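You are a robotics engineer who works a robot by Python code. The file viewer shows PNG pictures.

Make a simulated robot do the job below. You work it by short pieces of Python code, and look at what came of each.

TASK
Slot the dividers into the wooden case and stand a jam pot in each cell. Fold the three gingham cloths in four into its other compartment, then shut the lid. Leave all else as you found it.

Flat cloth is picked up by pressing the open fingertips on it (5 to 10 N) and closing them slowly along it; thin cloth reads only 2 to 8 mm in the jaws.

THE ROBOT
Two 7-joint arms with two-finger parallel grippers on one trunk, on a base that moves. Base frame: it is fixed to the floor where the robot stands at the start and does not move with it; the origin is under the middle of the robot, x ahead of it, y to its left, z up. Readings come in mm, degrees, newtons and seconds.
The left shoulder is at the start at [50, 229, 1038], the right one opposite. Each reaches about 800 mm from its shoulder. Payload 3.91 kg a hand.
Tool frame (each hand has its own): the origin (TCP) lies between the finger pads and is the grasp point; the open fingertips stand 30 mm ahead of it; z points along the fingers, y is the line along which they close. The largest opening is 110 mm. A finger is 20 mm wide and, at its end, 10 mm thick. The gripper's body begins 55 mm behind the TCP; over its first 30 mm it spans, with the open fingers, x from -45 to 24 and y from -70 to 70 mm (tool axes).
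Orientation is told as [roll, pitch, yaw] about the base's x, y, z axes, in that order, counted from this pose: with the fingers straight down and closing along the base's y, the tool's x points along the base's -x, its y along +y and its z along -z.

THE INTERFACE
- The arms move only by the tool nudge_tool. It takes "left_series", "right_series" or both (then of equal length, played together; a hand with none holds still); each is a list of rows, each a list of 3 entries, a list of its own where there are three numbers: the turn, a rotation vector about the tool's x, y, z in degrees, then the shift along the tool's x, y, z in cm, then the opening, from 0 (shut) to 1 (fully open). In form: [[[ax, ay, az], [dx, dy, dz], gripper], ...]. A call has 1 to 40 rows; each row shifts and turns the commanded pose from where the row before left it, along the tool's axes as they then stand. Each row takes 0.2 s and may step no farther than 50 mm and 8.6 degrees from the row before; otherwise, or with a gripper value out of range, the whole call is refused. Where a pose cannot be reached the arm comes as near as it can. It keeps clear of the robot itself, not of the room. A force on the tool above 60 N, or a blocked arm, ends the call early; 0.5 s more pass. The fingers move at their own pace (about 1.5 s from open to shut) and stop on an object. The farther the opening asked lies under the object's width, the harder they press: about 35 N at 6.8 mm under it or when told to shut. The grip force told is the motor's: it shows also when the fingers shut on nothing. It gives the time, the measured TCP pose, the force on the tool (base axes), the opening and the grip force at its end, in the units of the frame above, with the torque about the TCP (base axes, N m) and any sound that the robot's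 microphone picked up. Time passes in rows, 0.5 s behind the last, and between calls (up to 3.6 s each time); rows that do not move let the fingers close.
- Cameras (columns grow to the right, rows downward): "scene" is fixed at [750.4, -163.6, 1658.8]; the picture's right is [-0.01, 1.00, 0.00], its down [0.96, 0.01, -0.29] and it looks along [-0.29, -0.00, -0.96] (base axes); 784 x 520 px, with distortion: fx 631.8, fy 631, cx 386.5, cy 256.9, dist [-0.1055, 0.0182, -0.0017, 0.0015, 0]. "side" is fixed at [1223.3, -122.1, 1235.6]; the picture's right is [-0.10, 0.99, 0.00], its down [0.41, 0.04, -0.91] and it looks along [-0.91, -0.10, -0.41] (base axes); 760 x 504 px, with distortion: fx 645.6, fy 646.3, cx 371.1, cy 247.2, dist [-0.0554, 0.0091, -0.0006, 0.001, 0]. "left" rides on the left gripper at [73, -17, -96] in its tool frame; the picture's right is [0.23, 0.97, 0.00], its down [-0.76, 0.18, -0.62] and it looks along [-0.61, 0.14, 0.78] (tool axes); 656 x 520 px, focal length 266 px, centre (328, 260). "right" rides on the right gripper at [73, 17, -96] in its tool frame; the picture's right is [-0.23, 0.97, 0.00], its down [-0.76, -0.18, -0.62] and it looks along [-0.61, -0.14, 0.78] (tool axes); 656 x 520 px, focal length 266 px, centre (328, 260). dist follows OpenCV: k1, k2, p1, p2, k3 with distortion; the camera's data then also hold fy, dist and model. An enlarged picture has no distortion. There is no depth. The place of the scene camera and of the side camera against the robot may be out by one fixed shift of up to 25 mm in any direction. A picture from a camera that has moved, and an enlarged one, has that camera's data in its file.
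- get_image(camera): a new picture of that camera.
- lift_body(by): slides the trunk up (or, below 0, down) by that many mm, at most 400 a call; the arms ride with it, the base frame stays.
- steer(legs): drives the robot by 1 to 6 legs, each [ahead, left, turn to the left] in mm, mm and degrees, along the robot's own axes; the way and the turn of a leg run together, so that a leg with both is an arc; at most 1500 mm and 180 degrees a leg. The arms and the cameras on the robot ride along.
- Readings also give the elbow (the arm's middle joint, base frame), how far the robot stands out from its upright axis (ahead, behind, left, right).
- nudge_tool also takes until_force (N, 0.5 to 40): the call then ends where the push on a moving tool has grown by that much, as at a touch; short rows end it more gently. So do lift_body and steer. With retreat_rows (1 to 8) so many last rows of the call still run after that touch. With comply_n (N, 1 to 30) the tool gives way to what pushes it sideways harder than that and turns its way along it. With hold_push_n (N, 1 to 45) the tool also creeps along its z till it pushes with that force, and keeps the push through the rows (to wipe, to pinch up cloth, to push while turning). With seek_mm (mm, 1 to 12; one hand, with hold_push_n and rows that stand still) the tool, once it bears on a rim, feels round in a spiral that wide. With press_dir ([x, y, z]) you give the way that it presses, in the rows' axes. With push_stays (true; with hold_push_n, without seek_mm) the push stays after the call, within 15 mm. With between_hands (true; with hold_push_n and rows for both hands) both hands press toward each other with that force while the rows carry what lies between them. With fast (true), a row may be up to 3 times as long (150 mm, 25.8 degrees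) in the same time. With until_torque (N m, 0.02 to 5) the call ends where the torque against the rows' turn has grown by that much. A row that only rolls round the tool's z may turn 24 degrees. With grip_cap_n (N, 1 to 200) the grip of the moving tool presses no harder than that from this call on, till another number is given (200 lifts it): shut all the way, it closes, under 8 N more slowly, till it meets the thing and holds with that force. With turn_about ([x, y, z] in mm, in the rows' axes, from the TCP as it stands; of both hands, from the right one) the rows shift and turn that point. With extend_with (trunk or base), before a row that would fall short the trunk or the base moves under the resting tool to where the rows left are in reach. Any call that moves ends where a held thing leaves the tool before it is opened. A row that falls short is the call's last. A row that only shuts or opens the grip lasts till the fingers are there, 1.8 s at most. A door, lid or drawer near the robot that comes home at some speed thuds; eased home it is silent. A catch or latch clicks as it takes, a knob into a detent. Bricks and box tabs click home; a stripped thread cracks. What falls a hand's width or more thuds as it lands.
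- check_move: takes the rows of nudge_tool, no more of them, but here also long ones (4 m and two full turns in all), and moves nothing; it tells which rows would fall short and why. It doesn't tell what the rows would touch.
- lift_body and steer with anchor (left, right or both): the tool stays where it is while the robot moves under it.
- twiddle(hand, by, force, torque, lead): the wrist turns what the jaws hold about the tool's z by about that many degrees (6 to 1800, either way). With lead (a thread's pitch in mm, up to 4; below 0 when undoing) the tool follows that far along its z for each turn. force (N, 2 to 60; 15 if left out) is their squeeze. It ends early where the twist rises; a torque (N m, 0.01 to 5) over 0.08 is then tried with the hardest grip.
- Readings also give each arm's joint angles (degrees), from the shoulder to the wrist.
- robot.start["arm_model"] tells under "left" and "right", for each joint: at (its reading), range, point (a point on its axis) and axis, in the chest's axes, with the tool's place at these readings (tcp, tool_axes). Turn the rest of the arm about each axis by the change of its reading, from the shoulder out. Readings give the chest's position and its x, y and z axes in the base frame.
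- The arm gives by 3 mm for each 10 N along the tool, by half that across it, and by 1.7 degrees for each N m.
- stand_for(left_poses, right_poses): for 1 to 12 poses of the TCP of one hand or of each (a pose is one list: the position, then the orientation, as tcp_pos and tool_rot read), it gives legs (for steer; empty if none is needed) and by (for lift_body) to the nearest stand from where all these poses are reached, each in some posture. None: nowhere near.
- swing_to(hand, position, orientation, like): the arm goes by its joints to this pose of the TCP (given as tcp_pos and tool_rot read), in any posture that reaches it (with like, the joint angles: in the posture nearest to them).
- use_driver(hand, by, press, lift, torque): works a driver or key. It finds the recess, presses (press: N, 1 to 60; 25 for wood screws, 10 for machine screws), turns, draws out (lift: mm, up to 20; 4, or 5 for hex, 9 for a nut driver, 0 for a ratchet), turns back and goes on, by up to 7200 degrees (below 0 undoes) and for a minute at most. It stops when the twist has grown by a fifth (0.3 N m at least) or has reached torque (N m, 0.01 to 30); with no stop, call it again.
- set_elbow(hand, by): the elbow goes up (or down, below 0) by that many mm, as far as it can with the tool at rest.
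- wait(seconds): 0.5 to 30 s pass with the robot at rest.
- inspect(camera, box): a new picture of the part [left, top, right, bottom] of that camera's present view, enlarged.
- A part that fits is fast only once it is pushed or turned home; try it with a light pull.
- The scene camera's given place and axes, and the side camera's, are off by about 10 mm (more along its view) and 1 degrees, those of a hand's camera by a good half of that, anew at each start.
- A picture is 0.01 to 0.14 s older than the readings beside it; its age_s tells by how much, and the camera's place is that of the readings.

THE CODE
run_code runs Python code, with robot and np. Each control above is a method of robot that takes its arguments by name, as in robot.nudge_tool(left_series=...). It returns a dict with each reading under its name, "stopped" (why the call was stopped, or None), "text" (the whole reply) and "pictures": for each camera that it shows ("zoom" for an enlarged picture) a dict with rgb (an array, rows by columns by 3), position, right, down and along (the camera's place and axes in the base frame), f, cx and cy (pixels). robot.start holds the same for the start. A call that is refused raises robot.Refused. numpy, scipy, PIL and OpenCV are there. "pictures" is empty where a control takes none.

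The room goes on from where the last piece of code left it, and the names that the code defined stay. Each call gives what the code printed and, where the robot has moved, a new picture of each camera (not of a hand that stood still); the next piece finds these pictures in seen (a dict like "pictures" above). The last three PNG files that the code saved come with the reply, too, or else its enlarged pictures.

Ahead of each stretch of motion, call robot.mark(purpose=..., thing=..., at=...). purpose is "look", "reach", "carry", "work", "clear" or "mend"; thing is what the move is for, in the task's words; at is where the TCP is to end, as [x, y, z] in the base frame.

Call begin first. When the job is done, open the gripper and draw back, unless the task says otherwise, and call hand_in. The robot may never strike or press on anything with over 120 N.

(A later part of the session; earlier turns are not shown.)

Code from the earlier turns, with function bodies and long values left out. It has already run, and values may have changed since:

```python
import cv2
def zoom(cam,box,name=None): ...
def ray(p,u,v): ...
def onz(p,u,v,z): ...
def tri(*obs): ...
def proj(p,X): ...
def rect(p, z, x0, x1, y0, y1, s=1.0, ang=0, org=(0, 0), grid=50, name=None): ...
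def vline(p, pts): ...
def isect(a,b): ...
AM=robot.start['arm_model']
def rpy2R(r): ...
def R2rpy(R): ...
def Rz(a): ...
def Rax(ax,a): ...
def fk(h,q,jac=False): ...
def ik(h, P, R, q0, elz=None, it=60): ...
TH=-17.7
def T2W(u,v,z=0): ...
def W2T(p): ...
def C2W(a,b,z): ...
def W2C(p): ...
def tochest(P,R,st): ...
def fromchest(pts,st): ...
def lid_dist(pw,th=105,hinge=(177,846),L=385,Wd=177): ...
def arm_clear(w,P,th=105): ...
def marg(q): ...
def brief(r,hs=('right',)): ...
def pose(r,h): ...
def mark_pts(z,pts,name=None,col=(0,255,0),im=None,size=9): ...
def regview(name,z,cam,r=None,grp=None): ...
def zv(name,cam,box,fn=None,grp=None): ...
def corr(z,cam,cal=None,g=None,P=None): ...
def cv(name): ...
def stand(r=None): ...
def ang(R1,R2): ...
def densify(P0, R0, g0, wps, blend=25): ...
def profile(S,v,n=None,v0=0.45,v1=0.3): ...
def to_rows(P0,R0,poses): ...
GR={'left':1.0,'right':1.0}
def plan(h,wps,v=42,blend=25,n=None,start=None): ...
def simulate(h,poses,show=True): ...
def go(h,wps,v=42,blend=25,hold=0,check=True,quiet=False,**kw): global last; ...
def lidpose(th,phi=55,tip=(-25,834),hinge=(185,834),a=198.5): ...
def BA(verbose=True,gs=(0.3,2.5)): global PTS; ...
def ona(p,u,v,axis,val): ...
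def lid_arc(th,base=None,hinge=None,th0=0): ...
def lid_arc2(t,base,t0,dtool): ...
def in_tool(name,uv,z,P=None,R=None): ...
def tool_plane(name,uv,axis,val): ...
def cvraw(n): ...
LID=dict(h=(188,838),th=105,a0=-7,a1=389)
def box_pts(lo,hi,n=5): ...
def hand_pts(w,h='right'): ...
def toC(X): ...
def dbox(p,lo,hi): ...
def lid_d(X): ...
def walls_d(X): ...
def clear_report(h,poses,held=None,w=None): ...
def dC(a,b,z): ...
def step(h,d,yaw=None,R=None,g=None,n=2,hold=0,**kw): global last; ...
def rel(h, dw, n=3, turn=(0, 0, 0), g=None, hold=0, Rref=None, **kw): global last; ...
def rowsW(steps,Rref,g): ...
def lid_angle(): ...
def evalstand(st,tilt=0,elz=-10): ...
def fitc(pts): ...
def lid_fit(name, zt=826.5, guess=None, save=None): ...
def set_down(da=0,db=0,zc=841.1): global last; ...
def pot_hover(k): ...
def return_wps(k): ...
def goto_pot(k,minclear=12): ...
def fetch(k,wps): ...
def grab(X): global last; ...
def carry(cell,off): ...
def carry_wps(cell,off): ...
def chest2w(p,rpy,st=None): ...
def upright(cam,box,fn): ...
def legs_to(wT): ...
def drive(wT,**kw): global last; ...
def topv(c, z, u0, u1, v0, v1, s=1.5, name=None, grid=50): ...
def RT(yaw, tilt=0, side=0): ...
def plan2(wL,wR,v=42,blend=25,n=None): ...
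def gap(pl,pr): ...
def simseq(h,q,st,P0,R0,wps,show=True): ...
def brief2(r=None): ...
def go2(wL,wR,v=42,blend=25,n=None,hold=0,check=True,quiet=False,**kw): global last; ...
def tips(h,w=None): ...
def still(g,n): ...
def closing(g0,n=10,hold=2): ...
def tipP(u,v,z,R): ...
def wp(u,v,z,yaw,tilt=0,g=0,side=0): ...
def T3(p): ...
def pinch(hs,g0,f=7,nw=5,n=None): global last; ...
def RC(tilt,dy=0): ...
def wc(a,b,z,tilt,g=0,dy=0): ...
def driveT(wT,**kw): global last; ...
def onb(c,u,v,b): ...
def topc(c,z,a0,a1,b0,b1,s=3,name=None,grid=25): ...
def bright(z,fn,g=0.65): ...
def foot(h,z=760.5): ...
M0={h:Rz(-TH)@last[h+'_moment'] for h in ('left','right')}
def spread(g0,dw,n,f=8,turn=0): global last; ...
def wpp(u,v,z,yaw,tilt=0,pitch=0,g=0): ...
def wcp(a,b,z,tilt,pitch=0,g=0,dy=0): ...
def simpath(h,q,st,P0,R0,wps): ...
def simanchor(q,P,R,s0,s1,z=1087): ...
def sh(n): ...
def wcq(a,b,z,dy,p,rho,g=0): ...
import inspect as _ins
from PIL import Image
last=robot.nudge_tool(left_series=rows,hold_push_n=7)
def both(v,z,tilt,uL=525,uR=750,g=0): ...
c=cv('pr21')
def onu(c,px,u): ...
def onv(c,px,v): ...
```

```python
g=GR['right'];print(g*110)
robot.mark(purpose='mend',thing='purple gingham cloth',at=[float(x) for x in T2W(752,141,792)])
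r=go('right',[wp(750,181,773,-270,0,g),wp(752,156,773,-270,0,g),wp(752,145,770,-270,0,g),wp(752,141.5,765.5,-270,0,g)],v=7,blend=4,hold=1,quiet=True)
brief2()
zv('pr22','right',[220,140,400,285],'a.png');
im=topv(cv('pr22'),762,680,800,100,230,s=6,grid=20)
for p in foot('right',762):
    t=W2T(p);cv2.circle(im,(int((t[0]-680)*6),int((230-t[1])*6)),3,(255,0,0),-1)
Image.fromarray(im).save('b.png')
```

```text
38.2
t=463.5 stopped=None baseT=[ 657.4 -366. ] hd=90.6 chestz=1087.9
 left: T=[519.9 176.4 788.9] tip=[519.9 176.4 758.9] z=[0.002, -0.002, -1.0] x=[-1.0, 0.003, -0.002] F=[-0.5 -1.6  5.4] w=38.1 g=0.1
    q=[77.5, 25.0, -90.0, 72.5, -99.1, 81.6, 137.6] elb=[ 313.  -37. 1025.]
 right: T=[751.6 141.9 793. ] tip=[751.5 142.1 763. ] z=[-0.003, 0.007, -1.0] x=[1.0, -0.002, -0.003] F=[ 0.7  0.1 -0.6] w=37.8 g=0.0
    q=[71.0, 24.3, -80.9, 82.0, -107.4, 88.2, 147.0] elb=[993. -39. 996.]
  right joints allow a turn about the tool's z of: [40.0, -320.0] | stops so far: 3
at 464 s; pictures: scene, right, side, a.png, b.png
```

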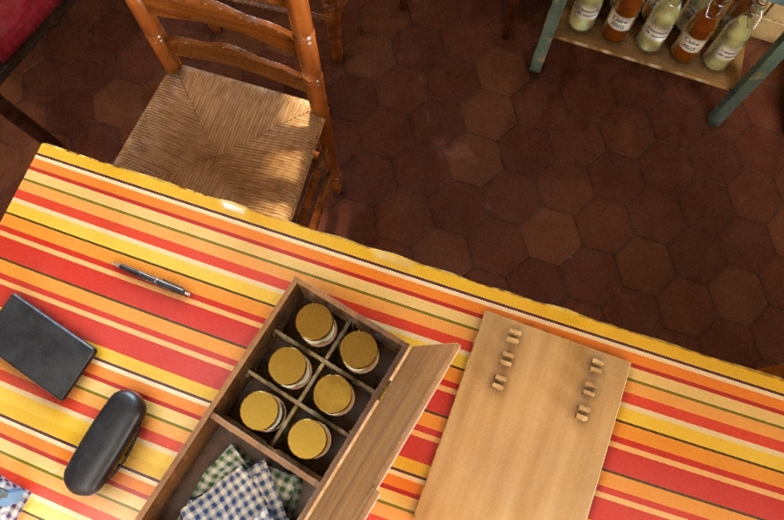

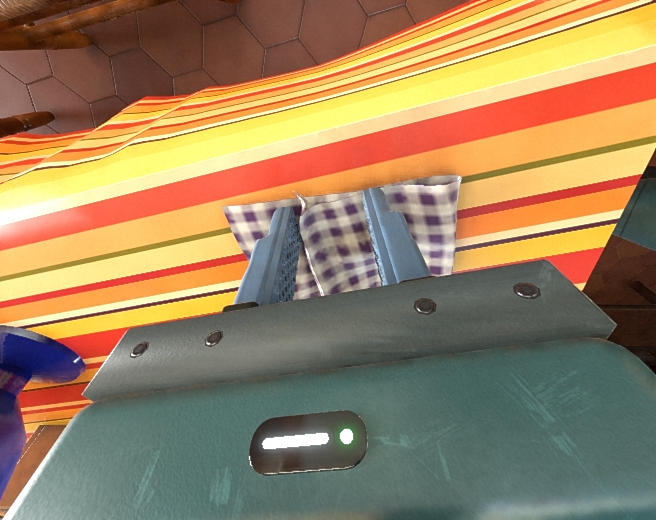

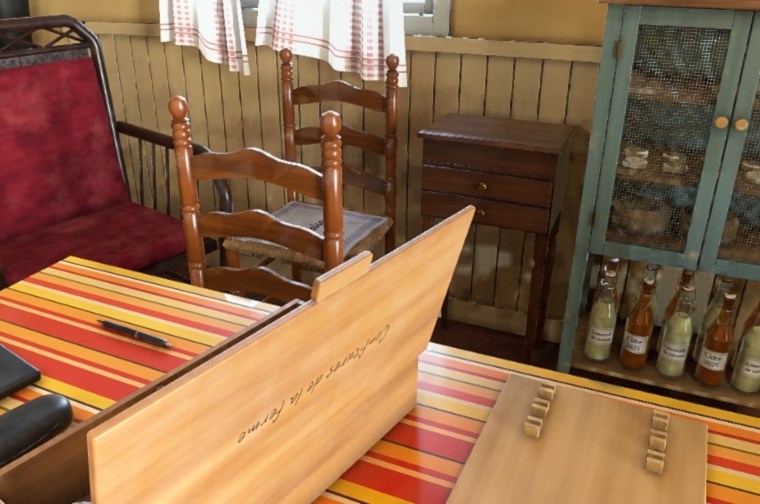

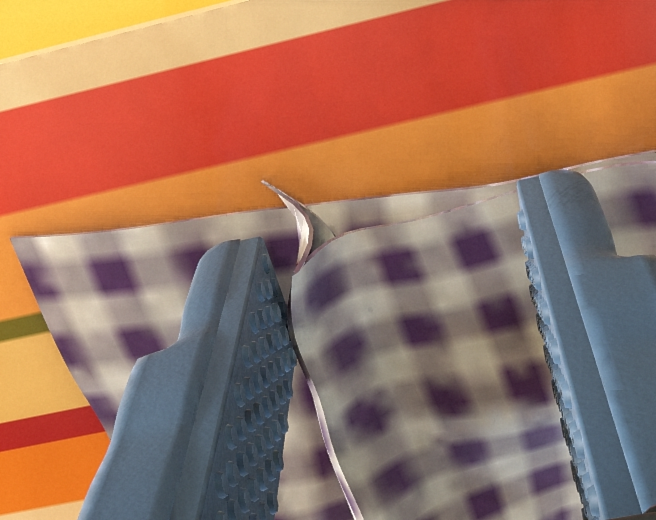

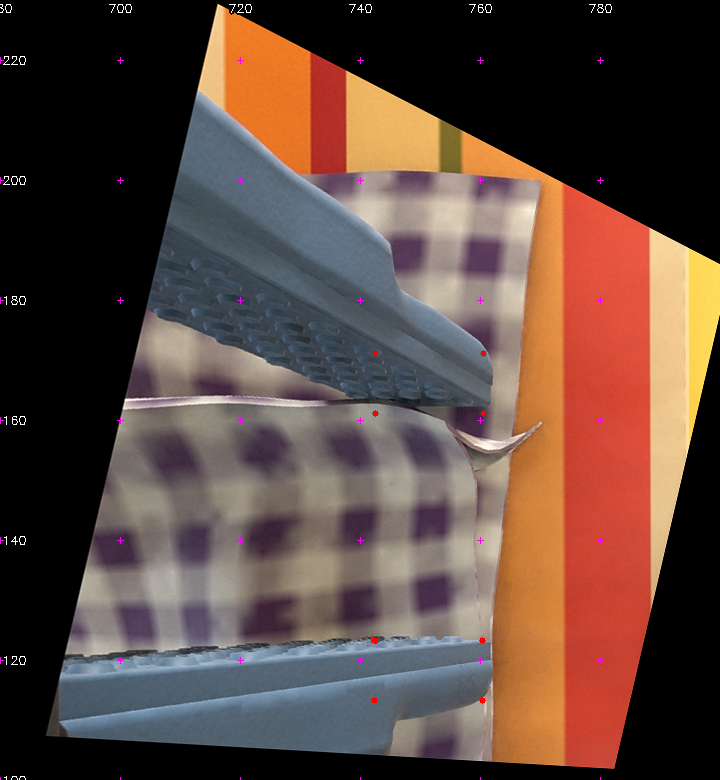

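```python
def piv(u,vp,zp,th,w,yaw=-270):
    t=np.radians(th);d=6+w/2
    return wp(u,vp+d*np.cos(t),zp+d*np.sin(t),yaw,th,w/110)
r=go('right',[piv(751.5,117.5,762.5,14,44)],v=6,blend=2,quiet=True)
brief2()
R=pose(last,'right')[1];e=Rz(TH)@np.array([0,np.cos(np.radians(14)),np.sin(np.radians(14))])
n=8;dw=-28;g=44/110
d=R.T@e*(dw/2/n)/10
rows=still(g,5)+[[[0,0,0],[float(x) for x in d],float(g+dw/110*(i+1)/n)] for i in range(n)]+still(g+dw/110,1)
last=robot.nudge_tool(right_series=rows,hold_push_n=4);GR['right']=g+dw/110
brief2()
zv('pr23','right',[240,140,420,285],'a.png');
im=topv(cv('pr23'),762,680,800,100,230,s=6,grid=20)
for p in tips('right'):
    t=W2T(p);cv2.circle(im,(int((t[0]-680)*6),int((230-t[1])*6)),3,(255,0,0),-1)
Image.fromarray(im).save('b.png')
```

```text
t=466.7 stopped=None baseT=[ 657.4 -366. ] hd=90.6 chestz=1087.9
 left: T=[519.9 176.4 788.9] tip=[519.9 176.4 758.9] z=[0.002, -0.002, -1.0] x=[-1.0, 0.003, -0.002] F=[-0.8 -1.8  5.5] w=38.1 g=0.2
    q=[77.5, 25.0, -90.0, 72.5, -99.1, 81.6, 137.6] elb=[ 313.  -37. 1025.]
 right: T=[751.5 137.8 798.3] tip=[751.3 144.9 769.2] z=[-0.007, 0.237, -0.972] x=[1.0, 0.007, -0.005] F=[ 0.6 -0.2 -0.6] w=43.8 g=0.0
    q=[70.2, 29.1, -82.9, 94.9, -119.7, 82.8, 155.8] elb=[1017.  -49.  995.]
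  right joints allow a turn about the tool's z of: [50.0, -330.0] | stops so far: 3
t=469.7 stopped=None baseT=[ 657.4 -366. ] hd=90.6 chestz=1087.9
 left: T=[519.9 176.3 788.9] tip=[520.  176.3 758.9] z=[0.002, -0.002, -1.0] x=[-1.0, 0.003, -0.002] F=[-0.9 -1.2  5.3] w=38.1 g=0.3
    q=[77.5, 25.0, -90.0, 72.5, -99.1, 81.6, 137.6] elb=[ 313.  -37. 1025.]
 right: T=[751.5 125.8 794.3] tip=[751.4 133.3 765.2] z=[-0.005, 0.247, -0.969] x=[1.0, 0.0, -0.005] F=[1.  1.4 4.7] w=14.3 g=0.1
    q=[69.2, 30.1, -83.2, 98.0, -121.4, 83.0, 158.4] elb=[1022.  -54.  991.]
  right joints allow a turn about the tool's z of: [40.0, -340.0] | stops so far: 3
at 470 s; pictures: scene, right, side, a.png, b.png
```

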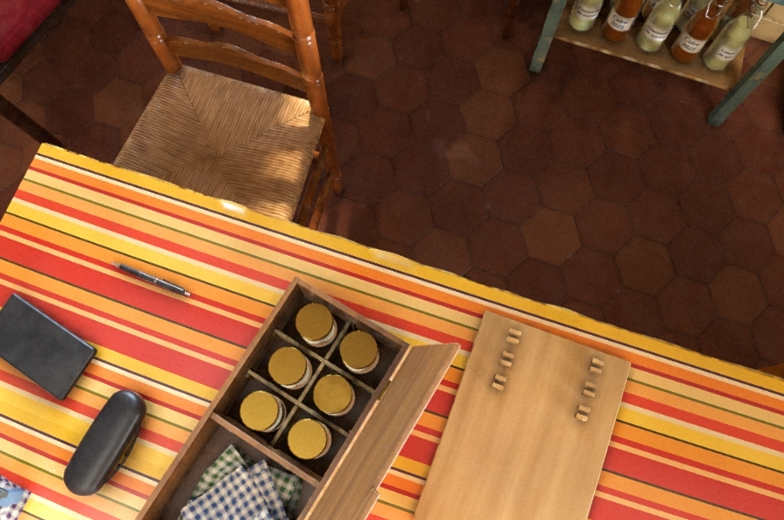

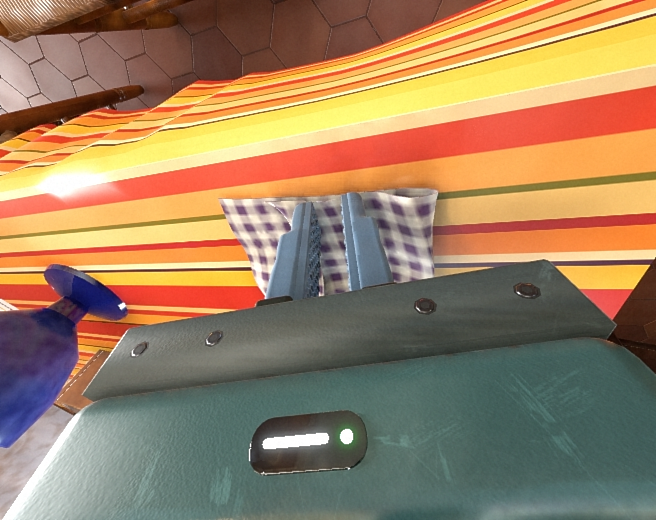

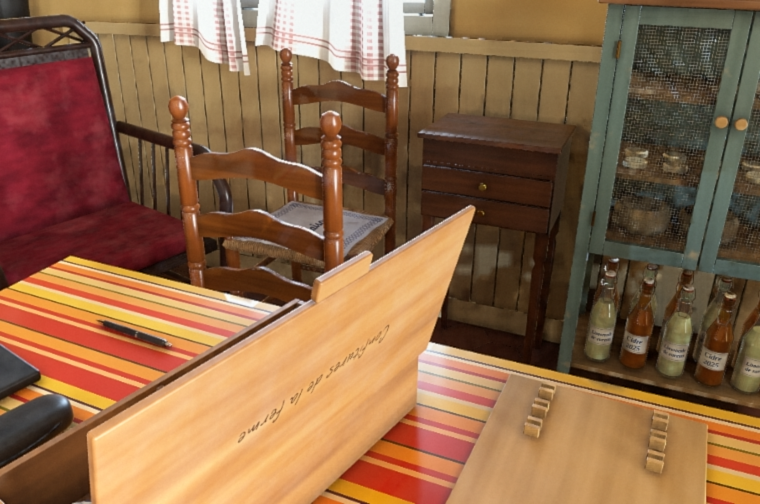

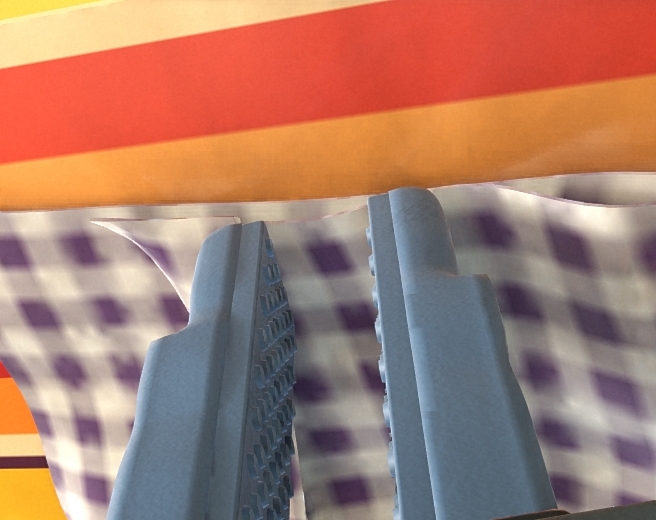

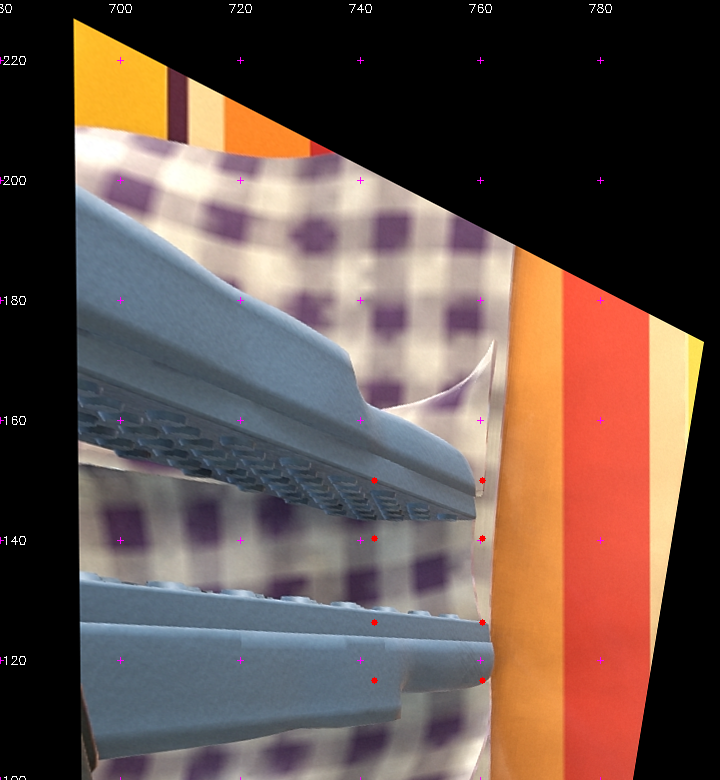

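```python
r=go('right',[piv(752,120.5,762.7,7,20),piv(752,120.5,762.7,0,22)],v=3,blend=1,quiet=True)
brief2()
R=pose(last,'right')[1];e=Rz(TH)@np.array([0,1,0])
n=8;dw=28;g=22/110
d=R.T@e*(dw/2/n)/10
rows=still(g,3)+[[[0,0,0],[float(x) for x in d],float(g+dw/110*(i+1)/n)] for i in range(n)]+still(g+dw/110,1)
last=robot.nudge_tool(right_series=rows,hold_push_n=6);GR['right']=g+dw/110
brief2()
zv('pr24','right',[220,140,440,315],'a.png');
im=topv(cv('pr24'),762,680,800,100,230,s=6,grid=20)
for p in tips('right'):
    t=W2T(p);cv2.circle(im,(int((t[0]-680)*6),int((230-t[1])*6)),3,(255,0,0),-1)
Image.fromarray(im).save('b.png')
```

```text
t=476.0 stopped=None baseT=[ 657.4 -366. ] hd=90.6 chestz=1087.9
 left: T=[519.9 176.4 788.9] tip=[519.9 176.4 758.9] z=[0.002, -0.002, -1.0] x=[-1.0, 0.003, -0.002] F=[-0.6 -1.5  5.1] w=38.1 g=0.5
    q=[77.5, 25.0, -90.0, 72.5, -99.1, 81.6, 137.6] elb=[ 313.  -37. 1025.]
 right: T=[751.2 136.9 791.7] tip=[751.4 136.7 761.7] z=[0.005, -0.007, -1.0] x=[1.0, 0.005, 0.005] F=[1.  0.5 3.8] w=19.2 g=0.3
    q=[70.5, 24.1, -80.7, 82.4, -107.5, 89.3, 147.1] elb=[993. -39. 994.]
  right joints allow a turn about the tool's z of: [40.0, -320.0] | stops so far: 3
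t=478.7 stopped=None baseT=[ 657.4 -366. ] hd=90.6 chestz=1087.9
 left: T=[519.8 176.3 789. ] tip=[519.9 176.3 759. ] z=[0.002, -0.0, -1.0] x=[-1.0, 0.003, -0.002] F=[-0.6 -0.8  4.6] w=38.1 g=0.1
    q=[77.5, 25.0, -90.0, 72.5, -99.2, 81.6, 137.6] elb=[ 313.  -37. 1025.]
 right: T=[751.  149.3 791.5] tip=[751.1 149.2 761.5] z=[0.004, -0.002, -1.0] x=[1.0, 0.009, 0.003] F=[ 0.5 -2.   5.8] w=50.0 g=0.0
    q=[71.0, 22.8, -80.5, 78.9, -107.5, 88.7, 144.7] elb=[986. -36. 995.]
  right joints allow a turn about the tool's z of: [30.0, -310.0] | stops so far: 3
at 479 s; pictures: scene, right, side, a.png, b.png
```

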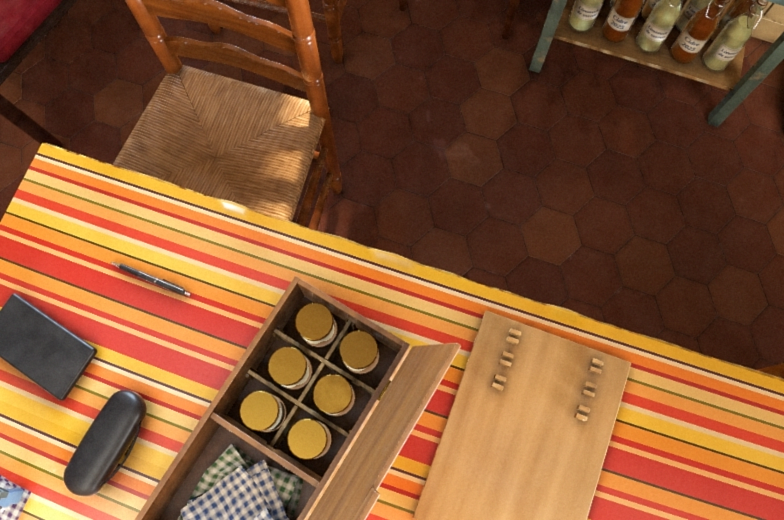

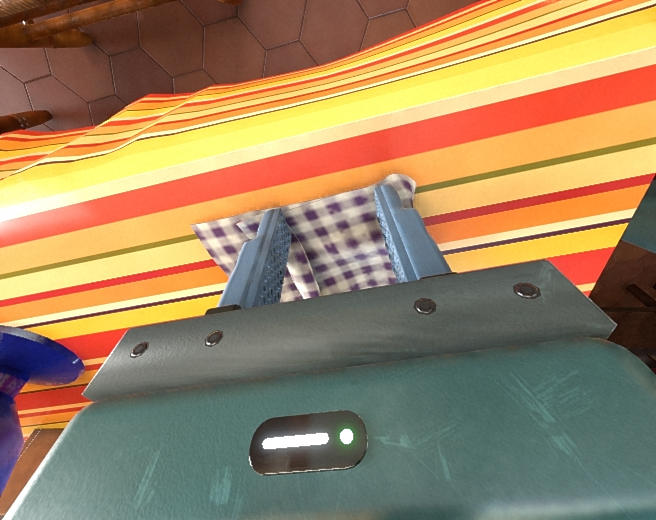

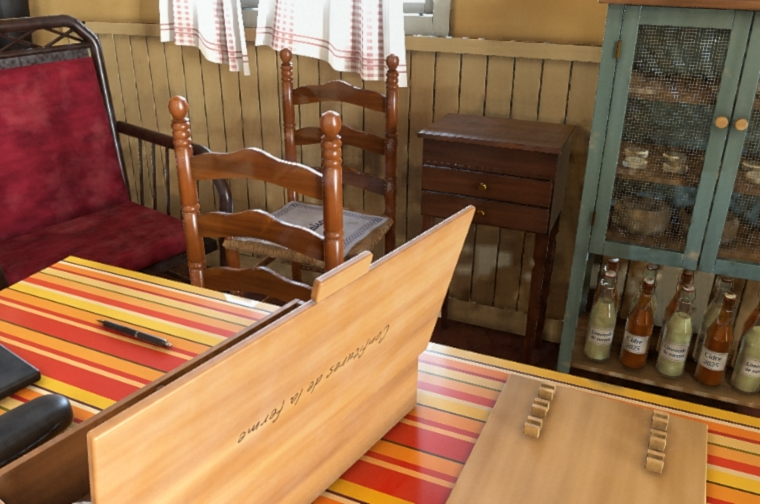

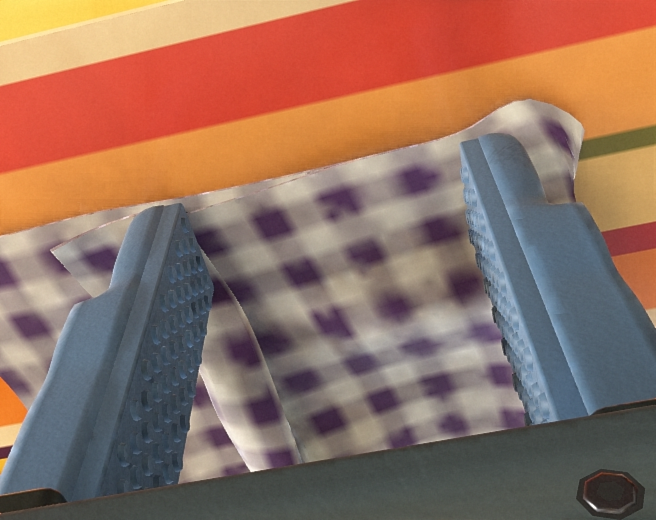

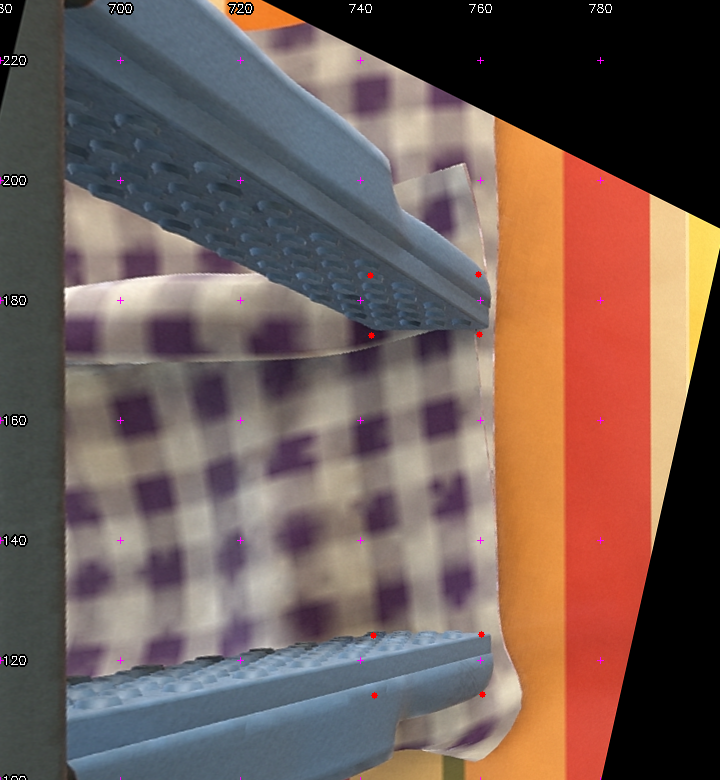

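```python
print(Rz(-TH)@last['right_moment'],M0['right'])
r=go('right',[piv(751,119,769.5,0.5,52),piv(751,120,769.5,1,62),piv(751,120,765,1,63)],v=5,blend=1.5,hold=1,quiet=True)
brief2();Mf=Rz(-TH)@last['right_moment'];Ff=Rz(-TH)@last['right_force'];print(Mf,Ff)
g=GR['right']
last=robot.nudge_tool(right_series=still(g,6),hold_push_n=7)
brief2();M=Rz(-TH)@last['right_moment']-Mf;F=Rz(-TH)@last['right_force']-Ff;print(M,F,'load centre',(M[0]-0.03*F[1])/F[2]*1000)
zv('pr25','right',[200,140,440,332],'a.png');
im=topv(cv('pr25'),762,680,800,100,240,s=5.5,grid=20)
for p in tips('right'):
    t=W2T(p);cv2.circle(im,(int((t[0]-680)*5.5),int((240-t[1])*5.5)),3,(255,0,0),-1)
Image.fromarray(im).save('b.png')
```

```text
[0.15 0.09 0.01] [0.023 0.06  0.   ]
t=480.2 stopped=None baseT=[ 657.4 -366. ] hd=90.6 chestz=1087.9
 left: T=[519.9 176.4 788.9] tip=[519.9 176.4 758.9] z=[0.002, -0.002, -1.0] x=[-1.0, 0.003, -0.002] F=[-0.4 -1.5  5.2] w=38.1 g=0.4
    q=[77.5, 25.0, -90.0, 72.5, -99.1, 81.6, 137.6] elb=[ 313.  -37. 1025.]
 right: T=[751.4 157.8 793.1] tip=[751.4 158.1 763.1] z=[0.002, 0.009, -1.0] x=[1.0, -0.002, 0.002] F=[ 0.8 -0.4 -0.4] w=63.0 g=0.0
    q=[71.3, 22.2, -80.3, 77.2, -107.7, 88.3, 144.2] elb=[983. -35. 997.]
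  right joints allow a turn about the tool's z of: [30.0, -310.0] | stops so far: 3
[ 0.027  0.114 -0.01 ] [ 0.849 -0.359 -0.4  ]
t=481.5 stopped=None baseT=[ 657.4 -366. ] hd=90.6 chestz=1087.9
 left: T=[519.8 176.3 789. ] tip=[519.9 176.3 759. ] z=[0.002, -0.0, -1.0] x=[-1.0, 0.003, -0.002] F=[-0.5 -1.   5. ] w=38.1 g=0.1
    q=[77.5, 25.0, -90.0, 72.5, -99.2, 81.6, 137.6] elb=[ 313.  -37. 1025.]
 right: T=[751.1 158.  790.8] tip=[751.2 158.2 760.8] z=[0.002, 0.005, -1.0] x=[1.0, -0.002, 0.002] F=[ 1.5 -0.7  7. ] w=63.0 g=0.1
    q=[71.1, 22.0, -80.4, 76.7, -107.8, 88.2, 144.0] elb=[982. -34. 996.]
  right joints allow a turn about the tool's z of: [30.0, -310.0] | stops so far: 3
[-0.182 -0.121  0.03 ] [ 0.628 -0.324  7.4  ] load centre -23.255067716594898
at 482 s; pictures: scene, right, side, a.png, b.png
```

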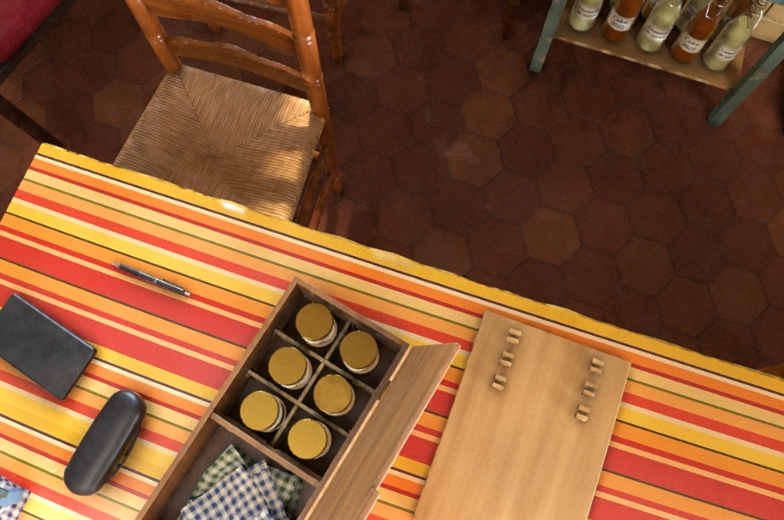

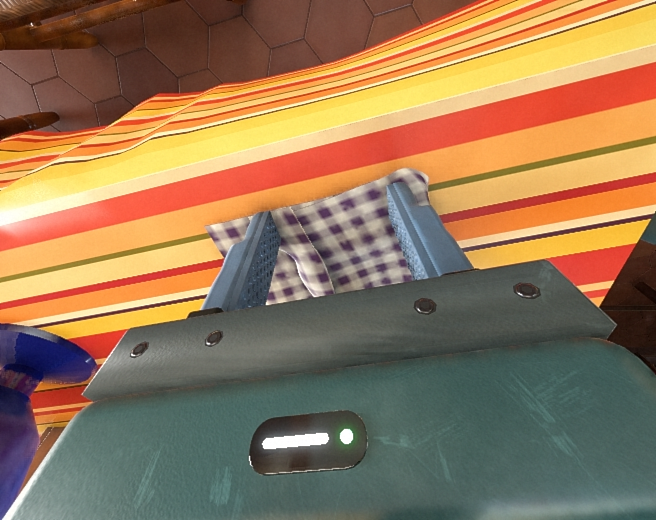

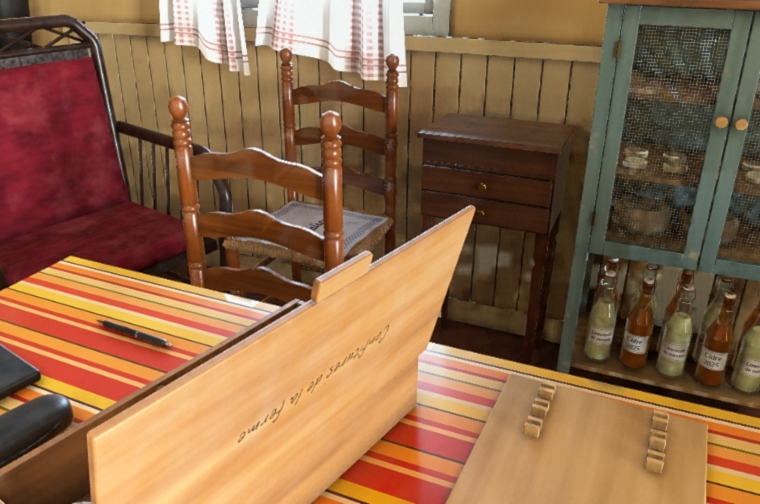

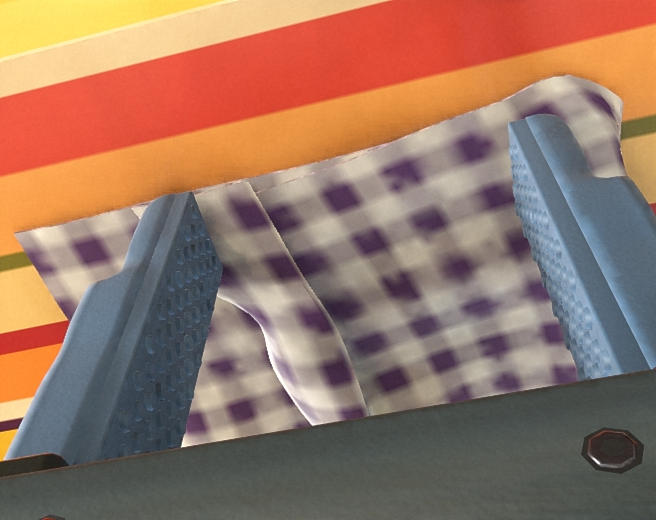

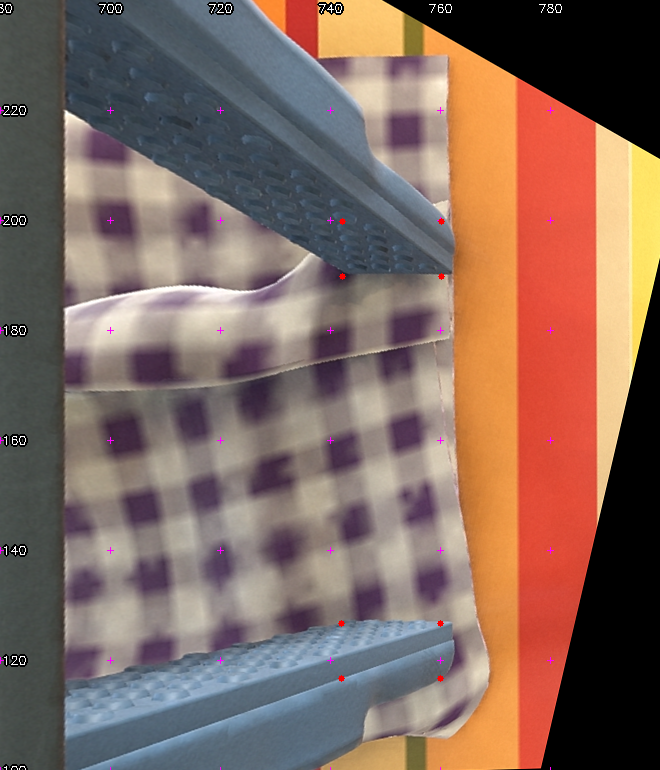

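```python
R=pose(last,'right')[1];e=Rz(TH)@np.array([0,1,0]);g=GR['right']
n=8;dw=27
d=R.T@e*(dw/2/n)/10;tv=R.T@(Rz(TH)@np.array([-0.25,0,0]))
rows=[[[float(x) for x in tv],[0,0,0],g]]+still(g,1)+[[[0,0,0],[float(x) for x in d],float(g+dw/110*(i+1)/n)] for i in range(n)]+still(g+dw/110,1)
last=robot.nudge_tool(right_series=rows,hold_push_n=7);GR['right']=g+dw/110
brief2();M=Rz(-TH)@last['right_moment']-Mf;F=Rz(-TH)@last['right_force']-Ff;print(M,F,'load centre',(M[0]-0.03*F[1])/F[2]*1000)
zv('pr26','right',[180,130,460,354],'a.png');
im=topv(cv('pr26'),762,680,800,100,250,s=5,grid=20)
for p in tips('right'):
    t=W2T(p);cv2.circle(im,(int((t[0]-680)*5),int((250-t[1])*5)),3,(255,0,0),-1)
Image.fromarray(im).save('b.png')
```

```text
t=483.9 stopped=None baseT=[ 657.4 -366. ] hd=90.6 chestz=1087.9
 left: T=[519.8 176.3 789. ] tip=[519.9 176.3 759. ] z=[0.002, -0.0, -1.0] x=[-1.0, 0.003, -0.002] F=[-0.6 -1.   4.6] w=38.1 g=0.1
    q=[77.5, 25.0, -90.0, 72.5, -99.2, 81.6, 137.6] elb=[ 313.  -37. 1025.]
 right: T=[751.1 171.3 790.7] tip=[751.  171.3 760.7] z=[-0.002, 0.002, -1.0] x=[1.0, -0.009, -0.002] F=[ 0.6 -1.8  6.8] w=89.9 g=0.0
    q=[71.6, 20.3, -80.1, 72.3, -107.3, 87.7, 141.6] elb=[972. -31. 997.]
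  right joints allow a turn about the tool's z of: [30.0, -310.0] | stops so far: 3
[-0.291 -0.041  0.01 ] [-0.272 -1.451  7.2  ] load centre -34.43541535576241
at 484 s; pictures: scene, right, side, a.png, b.png
```

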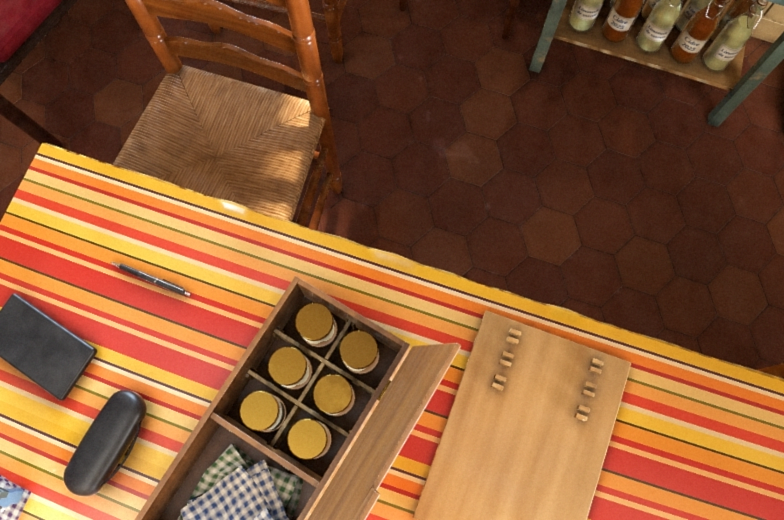

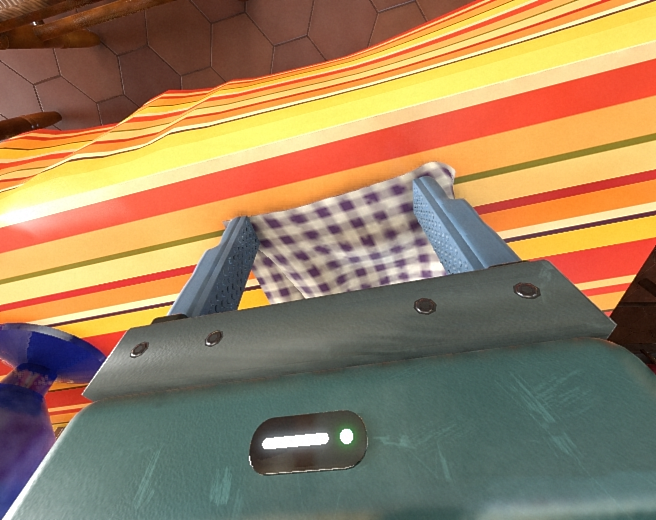

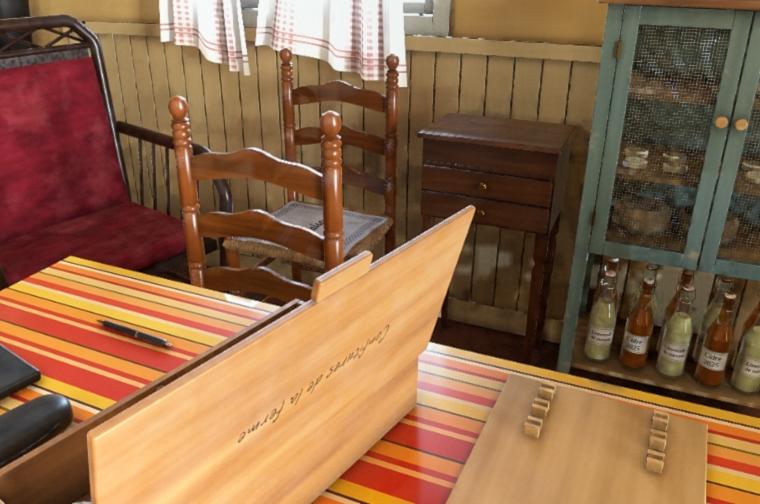

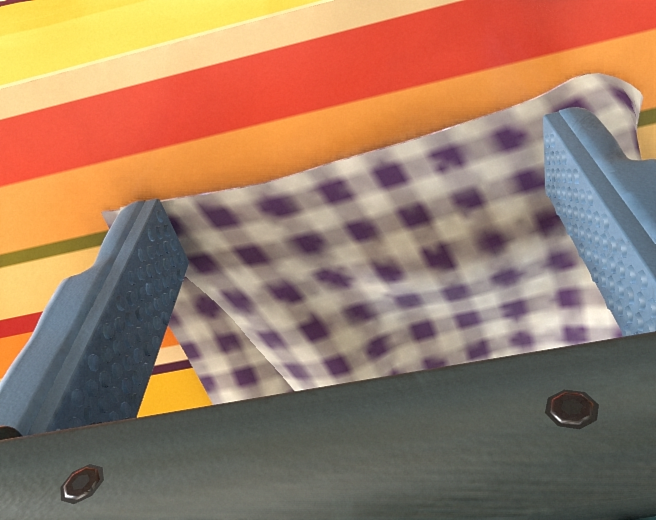

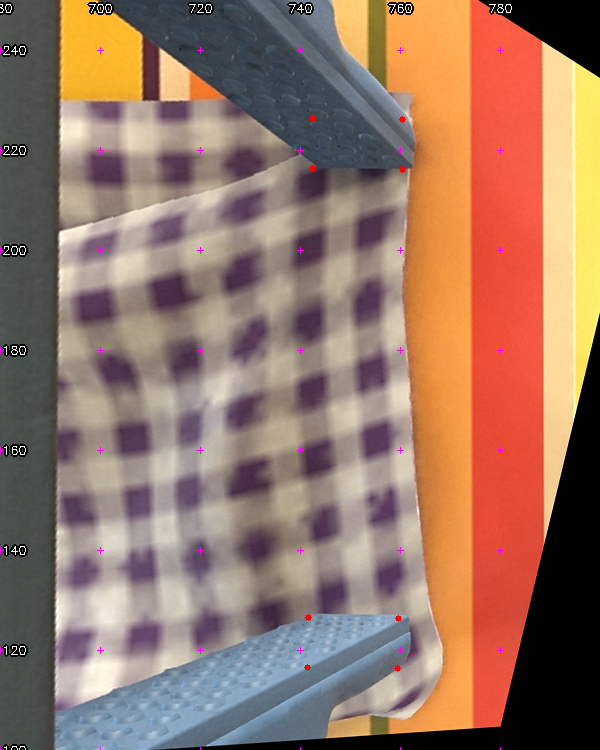

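```python
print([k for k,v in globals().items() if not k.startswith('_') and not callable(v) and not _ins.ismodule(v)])
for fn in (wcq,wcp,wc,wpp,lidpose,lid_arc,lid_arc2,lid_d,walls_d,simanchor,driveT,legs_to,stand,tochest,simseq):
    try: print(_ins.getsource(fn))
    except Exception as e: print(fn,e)
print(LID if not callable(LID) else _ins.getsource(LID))
```

```text
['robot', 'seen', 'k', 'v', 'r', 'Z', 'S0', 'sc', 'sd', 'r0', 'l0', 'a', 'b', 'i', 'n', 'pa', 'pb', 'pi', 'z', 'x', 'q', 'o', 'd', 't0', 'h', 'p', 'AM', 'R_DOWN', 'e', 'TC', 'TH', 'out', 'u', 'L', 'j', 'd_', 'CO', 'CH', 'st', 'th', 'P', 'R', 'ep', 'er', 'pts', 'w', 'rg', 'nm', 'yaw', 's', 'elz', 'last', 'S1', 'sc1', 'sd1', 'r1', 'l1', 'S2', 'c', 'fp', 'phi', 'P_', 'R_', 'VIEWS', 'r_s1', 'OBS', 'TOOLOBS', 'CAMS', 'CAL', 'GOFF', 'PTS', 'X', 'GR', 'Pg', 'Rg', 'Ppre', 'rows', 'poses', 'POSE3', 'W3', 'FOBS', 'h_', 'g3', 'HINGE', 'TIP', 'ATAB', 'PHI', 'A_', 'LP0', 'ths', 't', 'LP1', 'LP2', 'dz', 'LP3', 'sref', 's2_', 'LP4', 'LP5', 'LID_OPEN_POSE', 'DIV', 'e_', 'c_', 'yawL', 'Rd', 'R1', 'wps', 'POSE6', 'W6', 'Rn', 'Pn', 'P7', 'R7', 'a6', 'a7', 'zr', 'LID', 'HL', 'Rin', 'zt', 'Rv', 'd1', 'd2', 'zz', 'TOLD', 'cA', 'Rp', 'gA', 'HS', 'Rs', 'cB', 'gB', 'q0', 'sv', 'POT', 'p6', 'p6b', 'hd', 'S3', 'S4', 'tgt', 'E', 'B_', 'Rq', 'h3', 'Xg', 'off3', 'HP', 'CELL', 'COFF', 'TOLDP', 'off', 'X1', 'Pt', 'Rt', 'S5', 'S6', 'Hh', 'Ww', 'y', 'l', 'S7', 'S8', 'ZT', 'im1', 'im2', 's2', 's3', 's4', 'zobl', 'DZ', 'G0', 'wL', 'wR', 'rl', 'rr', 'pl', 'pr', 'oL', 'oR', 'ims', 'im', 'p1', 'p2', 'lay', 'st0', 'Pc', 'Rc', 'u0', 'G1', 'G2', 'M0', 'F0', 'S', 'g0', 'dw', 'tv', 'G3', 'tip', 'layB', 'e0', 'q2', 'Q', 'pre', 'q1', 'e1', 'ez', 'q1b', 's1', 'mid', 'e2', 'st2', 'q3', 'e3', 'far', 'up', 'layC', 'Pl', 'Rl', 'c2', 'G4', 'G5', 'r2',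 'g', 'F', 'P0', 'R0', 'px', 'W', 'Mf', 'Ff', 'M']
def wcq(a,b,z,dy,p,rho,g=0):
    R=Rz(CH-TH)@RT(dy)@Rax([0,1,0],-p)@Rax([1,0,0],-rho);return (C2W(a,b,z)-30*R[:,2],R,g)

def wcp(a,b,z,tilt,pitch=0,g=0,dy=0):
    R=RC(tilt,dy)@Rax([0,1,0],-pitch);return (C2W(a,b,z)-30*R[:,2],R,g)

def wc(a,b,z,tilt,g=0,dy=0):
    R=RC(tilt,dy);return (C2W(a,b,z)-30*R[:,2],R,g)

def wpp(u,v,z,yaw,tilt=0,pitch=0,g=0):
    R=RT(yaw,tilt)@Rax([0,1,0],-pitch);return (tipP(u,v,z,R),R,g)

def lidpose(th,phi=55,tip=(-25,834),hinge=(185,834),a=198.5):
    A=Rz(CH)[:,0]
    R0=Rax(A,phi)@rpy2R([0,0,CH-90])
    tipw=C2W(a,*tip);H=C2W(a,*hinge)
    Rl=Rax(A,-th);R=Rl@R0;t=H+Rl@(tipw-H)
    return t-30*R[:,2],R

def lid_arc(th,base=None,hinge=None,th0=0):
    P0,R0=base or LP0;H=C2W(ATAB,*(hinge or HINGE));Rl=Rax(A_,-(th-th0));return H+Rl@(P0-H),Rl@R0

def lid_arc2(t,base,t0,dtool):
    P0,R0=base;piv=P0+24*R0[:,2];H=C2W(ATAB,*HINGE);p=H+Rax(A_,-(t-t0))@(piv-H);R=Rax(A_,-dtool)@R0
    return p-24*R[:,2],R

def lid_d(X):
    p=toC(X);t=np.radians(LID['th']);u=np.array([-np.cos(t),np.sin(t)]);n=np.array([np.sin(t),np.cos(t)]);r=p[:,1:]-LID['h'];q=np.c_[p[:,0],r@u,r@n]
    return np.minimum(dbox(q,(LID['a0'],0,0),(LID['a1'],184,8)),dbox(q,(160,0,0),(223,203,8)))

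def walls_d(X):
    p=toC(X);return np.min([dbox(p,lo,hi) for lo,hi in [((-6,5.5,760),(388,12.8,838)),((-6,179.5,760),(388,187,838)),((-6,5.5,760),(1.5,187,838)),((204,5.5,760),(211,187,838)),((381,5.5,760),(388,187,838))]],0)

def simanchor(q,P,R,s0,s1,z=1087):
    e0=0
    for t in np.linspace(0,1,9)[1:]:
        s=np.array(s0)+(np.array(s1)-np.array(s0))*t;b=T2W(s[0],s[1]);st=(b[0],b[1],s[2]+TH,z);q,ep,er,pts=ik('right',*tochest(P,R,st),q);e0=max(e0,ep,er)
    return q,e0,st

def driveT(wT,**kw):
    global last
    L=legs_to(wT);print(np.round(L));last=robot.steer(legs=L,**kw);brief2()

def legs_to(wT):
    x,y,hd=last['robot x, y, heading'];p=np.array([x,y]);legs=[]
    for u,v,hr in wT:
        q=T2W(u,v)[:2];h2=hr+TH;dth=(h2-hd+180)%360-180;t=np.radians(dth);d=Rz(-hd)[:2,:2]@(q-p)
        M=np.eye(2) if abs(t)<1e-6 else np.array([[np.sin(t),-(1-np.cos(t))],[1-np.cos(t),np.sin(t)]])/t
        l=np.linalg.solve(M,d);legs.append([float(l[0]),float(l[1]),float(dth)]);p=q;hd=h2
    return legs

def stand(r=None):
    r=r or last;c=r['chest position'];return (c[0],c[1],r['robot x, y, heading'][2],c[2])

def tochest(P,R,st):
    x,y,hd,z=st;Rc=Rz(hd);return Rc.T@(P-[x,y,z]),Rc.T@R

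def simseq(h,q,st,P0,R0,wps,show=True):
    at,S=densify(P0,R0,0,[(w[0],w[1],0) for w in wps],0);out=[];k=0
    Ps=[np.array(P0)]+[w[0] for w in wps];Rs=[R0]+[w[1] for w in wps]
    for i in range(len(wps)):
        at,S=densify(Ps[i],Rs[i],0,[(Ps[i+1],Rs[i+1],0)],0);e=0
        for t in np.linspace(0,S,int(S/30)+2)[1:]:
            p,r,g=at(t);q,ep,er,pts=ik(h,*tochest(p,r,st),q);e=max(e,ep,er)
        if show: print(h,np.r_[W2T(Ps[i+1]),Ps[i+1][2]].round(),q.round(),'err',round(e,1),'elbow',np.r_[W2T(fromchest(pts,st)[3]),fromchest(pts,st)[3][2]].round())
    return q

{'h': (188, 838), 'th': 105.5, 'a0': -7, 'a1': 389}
at 484 s; pictures: none, as the robot has not moved
```

```python
gl=GR['left'];gr=GR['right']
wL=[wp(520,176,790,270,0,gl),wp(480,110,870,255,8,gl),wp(400,-60,900,215,12,gl)]
wR=[wp(751,171,790,-270,0,gr),wp(715,165,835,-235,0,0.6),wp(638,150,835,-180,0,44/110)]
for h,w in (('left',wL),('right',wR)):
    P0,R0=pose(last,h);q,e,Q=simpath(h,np.array(last[h+'_joint angles']),stand(),P0,R0,w);print(h,q.round(),round(e,2),Q.min(0).round(),Q.max(0).round())
rl,rr,pl,pr=plan2(wL,wR,32,20);print(len(rl),gap(pl,pr));print(robot.check_move(left_series=rl,right_series=rr)['text'])
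print(AM['right'] if isinstance(AM,dict) else AM)
```

```text
left [ 73.  73. -64. 141. -93.  96. 100.] 12.91 [ 73.  25. -89.  74. -99.  85. 100.] [ 91.  73. -64. 141. -93.  96. 139.]
right [  82.    6.  -83.   68. -100.   93.   62.] 0.0 [  74.    6.  -83.   68. -106.   91.   62.] [  82.   21.  -79.   75. -100.   94.  142.]
19 [137, 135, 131, 131, 132, 134, 138, 141, 141, 142, 146, 151, 158, 167, 177, 188, 196, 201, 203]
left hand would fall short: row 18, 19 (row 18: joint 4 at its end (1 is at the shoulder); short by 7.0 mm and 1.0 degrees; the last pose is in reach with the trunk moved by -50.0 mm; with extend_with the robot looks for a place from which the rows are in reach)
{'at': [139.73, 67.87, -105.92, 102.58, -64.39, 115.18, -142.1], 'range': [[-66.0, 170.0], [-23.0, 147.0], [-147.0, 147.0], [2.0, 144.0], [-164.0, 164.0], [-115.0, 115.0], [-172.0, 172.0]], 'point': [[50.0, -164.6, 0.0], [50.0, -229.0, 0.0], [72.6, -315.1, 26.7], [141.2, -508.9, 99.2], [217.8, -472.1, 148.0], [363.3, -358.8, 235.3], [363.4, -358.7, 180.3]], 'axis': [[0.0, -1.0, 0.0], [0.763, 0.0, -0.6464], [0.2435, -0.9263, 0.2875], [-0.5695, 0.1034, 0.8155], [0.7132, 0.5553, 0.4277], [-0.6146, 0.7888, 0.0008], [0.0014, 0.0021, -1.0]], 'slides': [False, False, False, False, False, False, False], 'tcp': [363.6, -358.4, 45.3], 'tool_axes': [[-1.0, -0.0005, -0.0014], [-0.0005, 1.0, 0.0021], [0.0014, 0.0021, -1.0]]}
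at 484 s; pictures: scene, side
```

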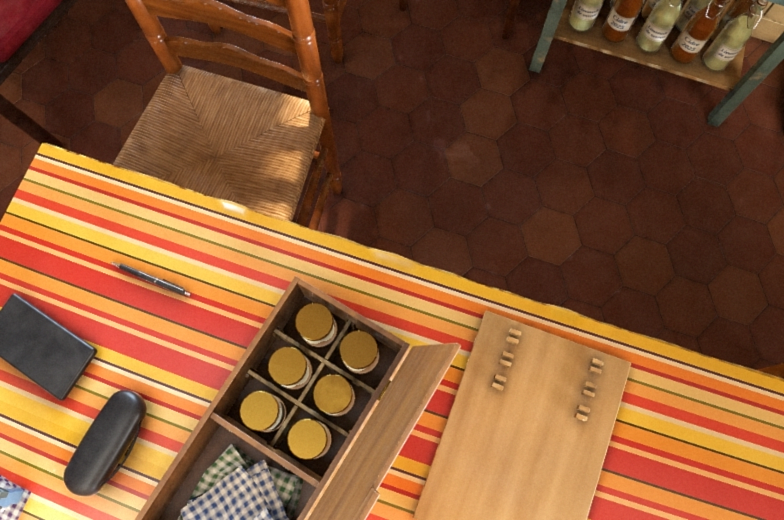

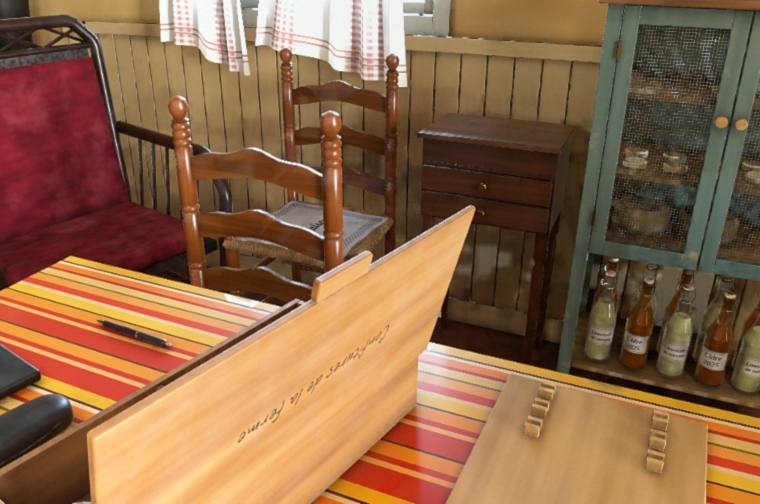

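```python
wL=[wp(520,176,792,270,0,gl),wp(490,120,865,258,3,gl),wp(425,-20,895,230,5,gl)]
robot.mark(purpose='reach',thing='purple gingham cloth',at=[float(x) for x in wR[-1][0]])
r=go2(wL,wR,v=34,blend=18,hold=1)
zv('pr27','right',[0,0,656,520])
b=topv(cv('pr27'),762,480,800,40,280,s=2.6,name='b.png',grid=20)
zv('pl27','left',[0,0,656,520])
b=topv(cv('pl27'),762,480,800,40,280,s=2.6,name='a.png',grid=20)
```

```text
t=488.0 stopped=None baseT=[ 657.4 -366. ] hd=90.6 chestz=1091.7
 left: T=[426.2 -22.3 922.8] tip=[426.1 -19.8 892.9] z=[-0.003, 0.084, -0.996] x=[-0.77, 0.635, 0.056] F=[-0.5 -0.3 -0.1] w=38.1 g=0.1
    q=[87.5, 64.2, -82.7, 132.8, -91.8, 92.9, 118.4] elb=[ 156. -167. 1088.]
 right: T=[638.9 149.7 861.1] tip=[639.  149.9 831.1] z=[0.002, 0.005, -1.0] x=[-0.003, 1.0, 0.005] F=[ 1.  -0.1 -0.5] w=43.0 g=0.1
    q=[80.9, 5.8, -83.5, 68.5, -100.8, 91.8, 62.1] elb=[ 895.   -8. 1045.]
  left joints allow a turn about the tool's z of: [290.0, -50.0] | right joints allow a turn about the tool's z of: [110.0, -230.0] | stops so far: 3
at 488 s; pictures: scene, right, left, side, b.png, a.png
```

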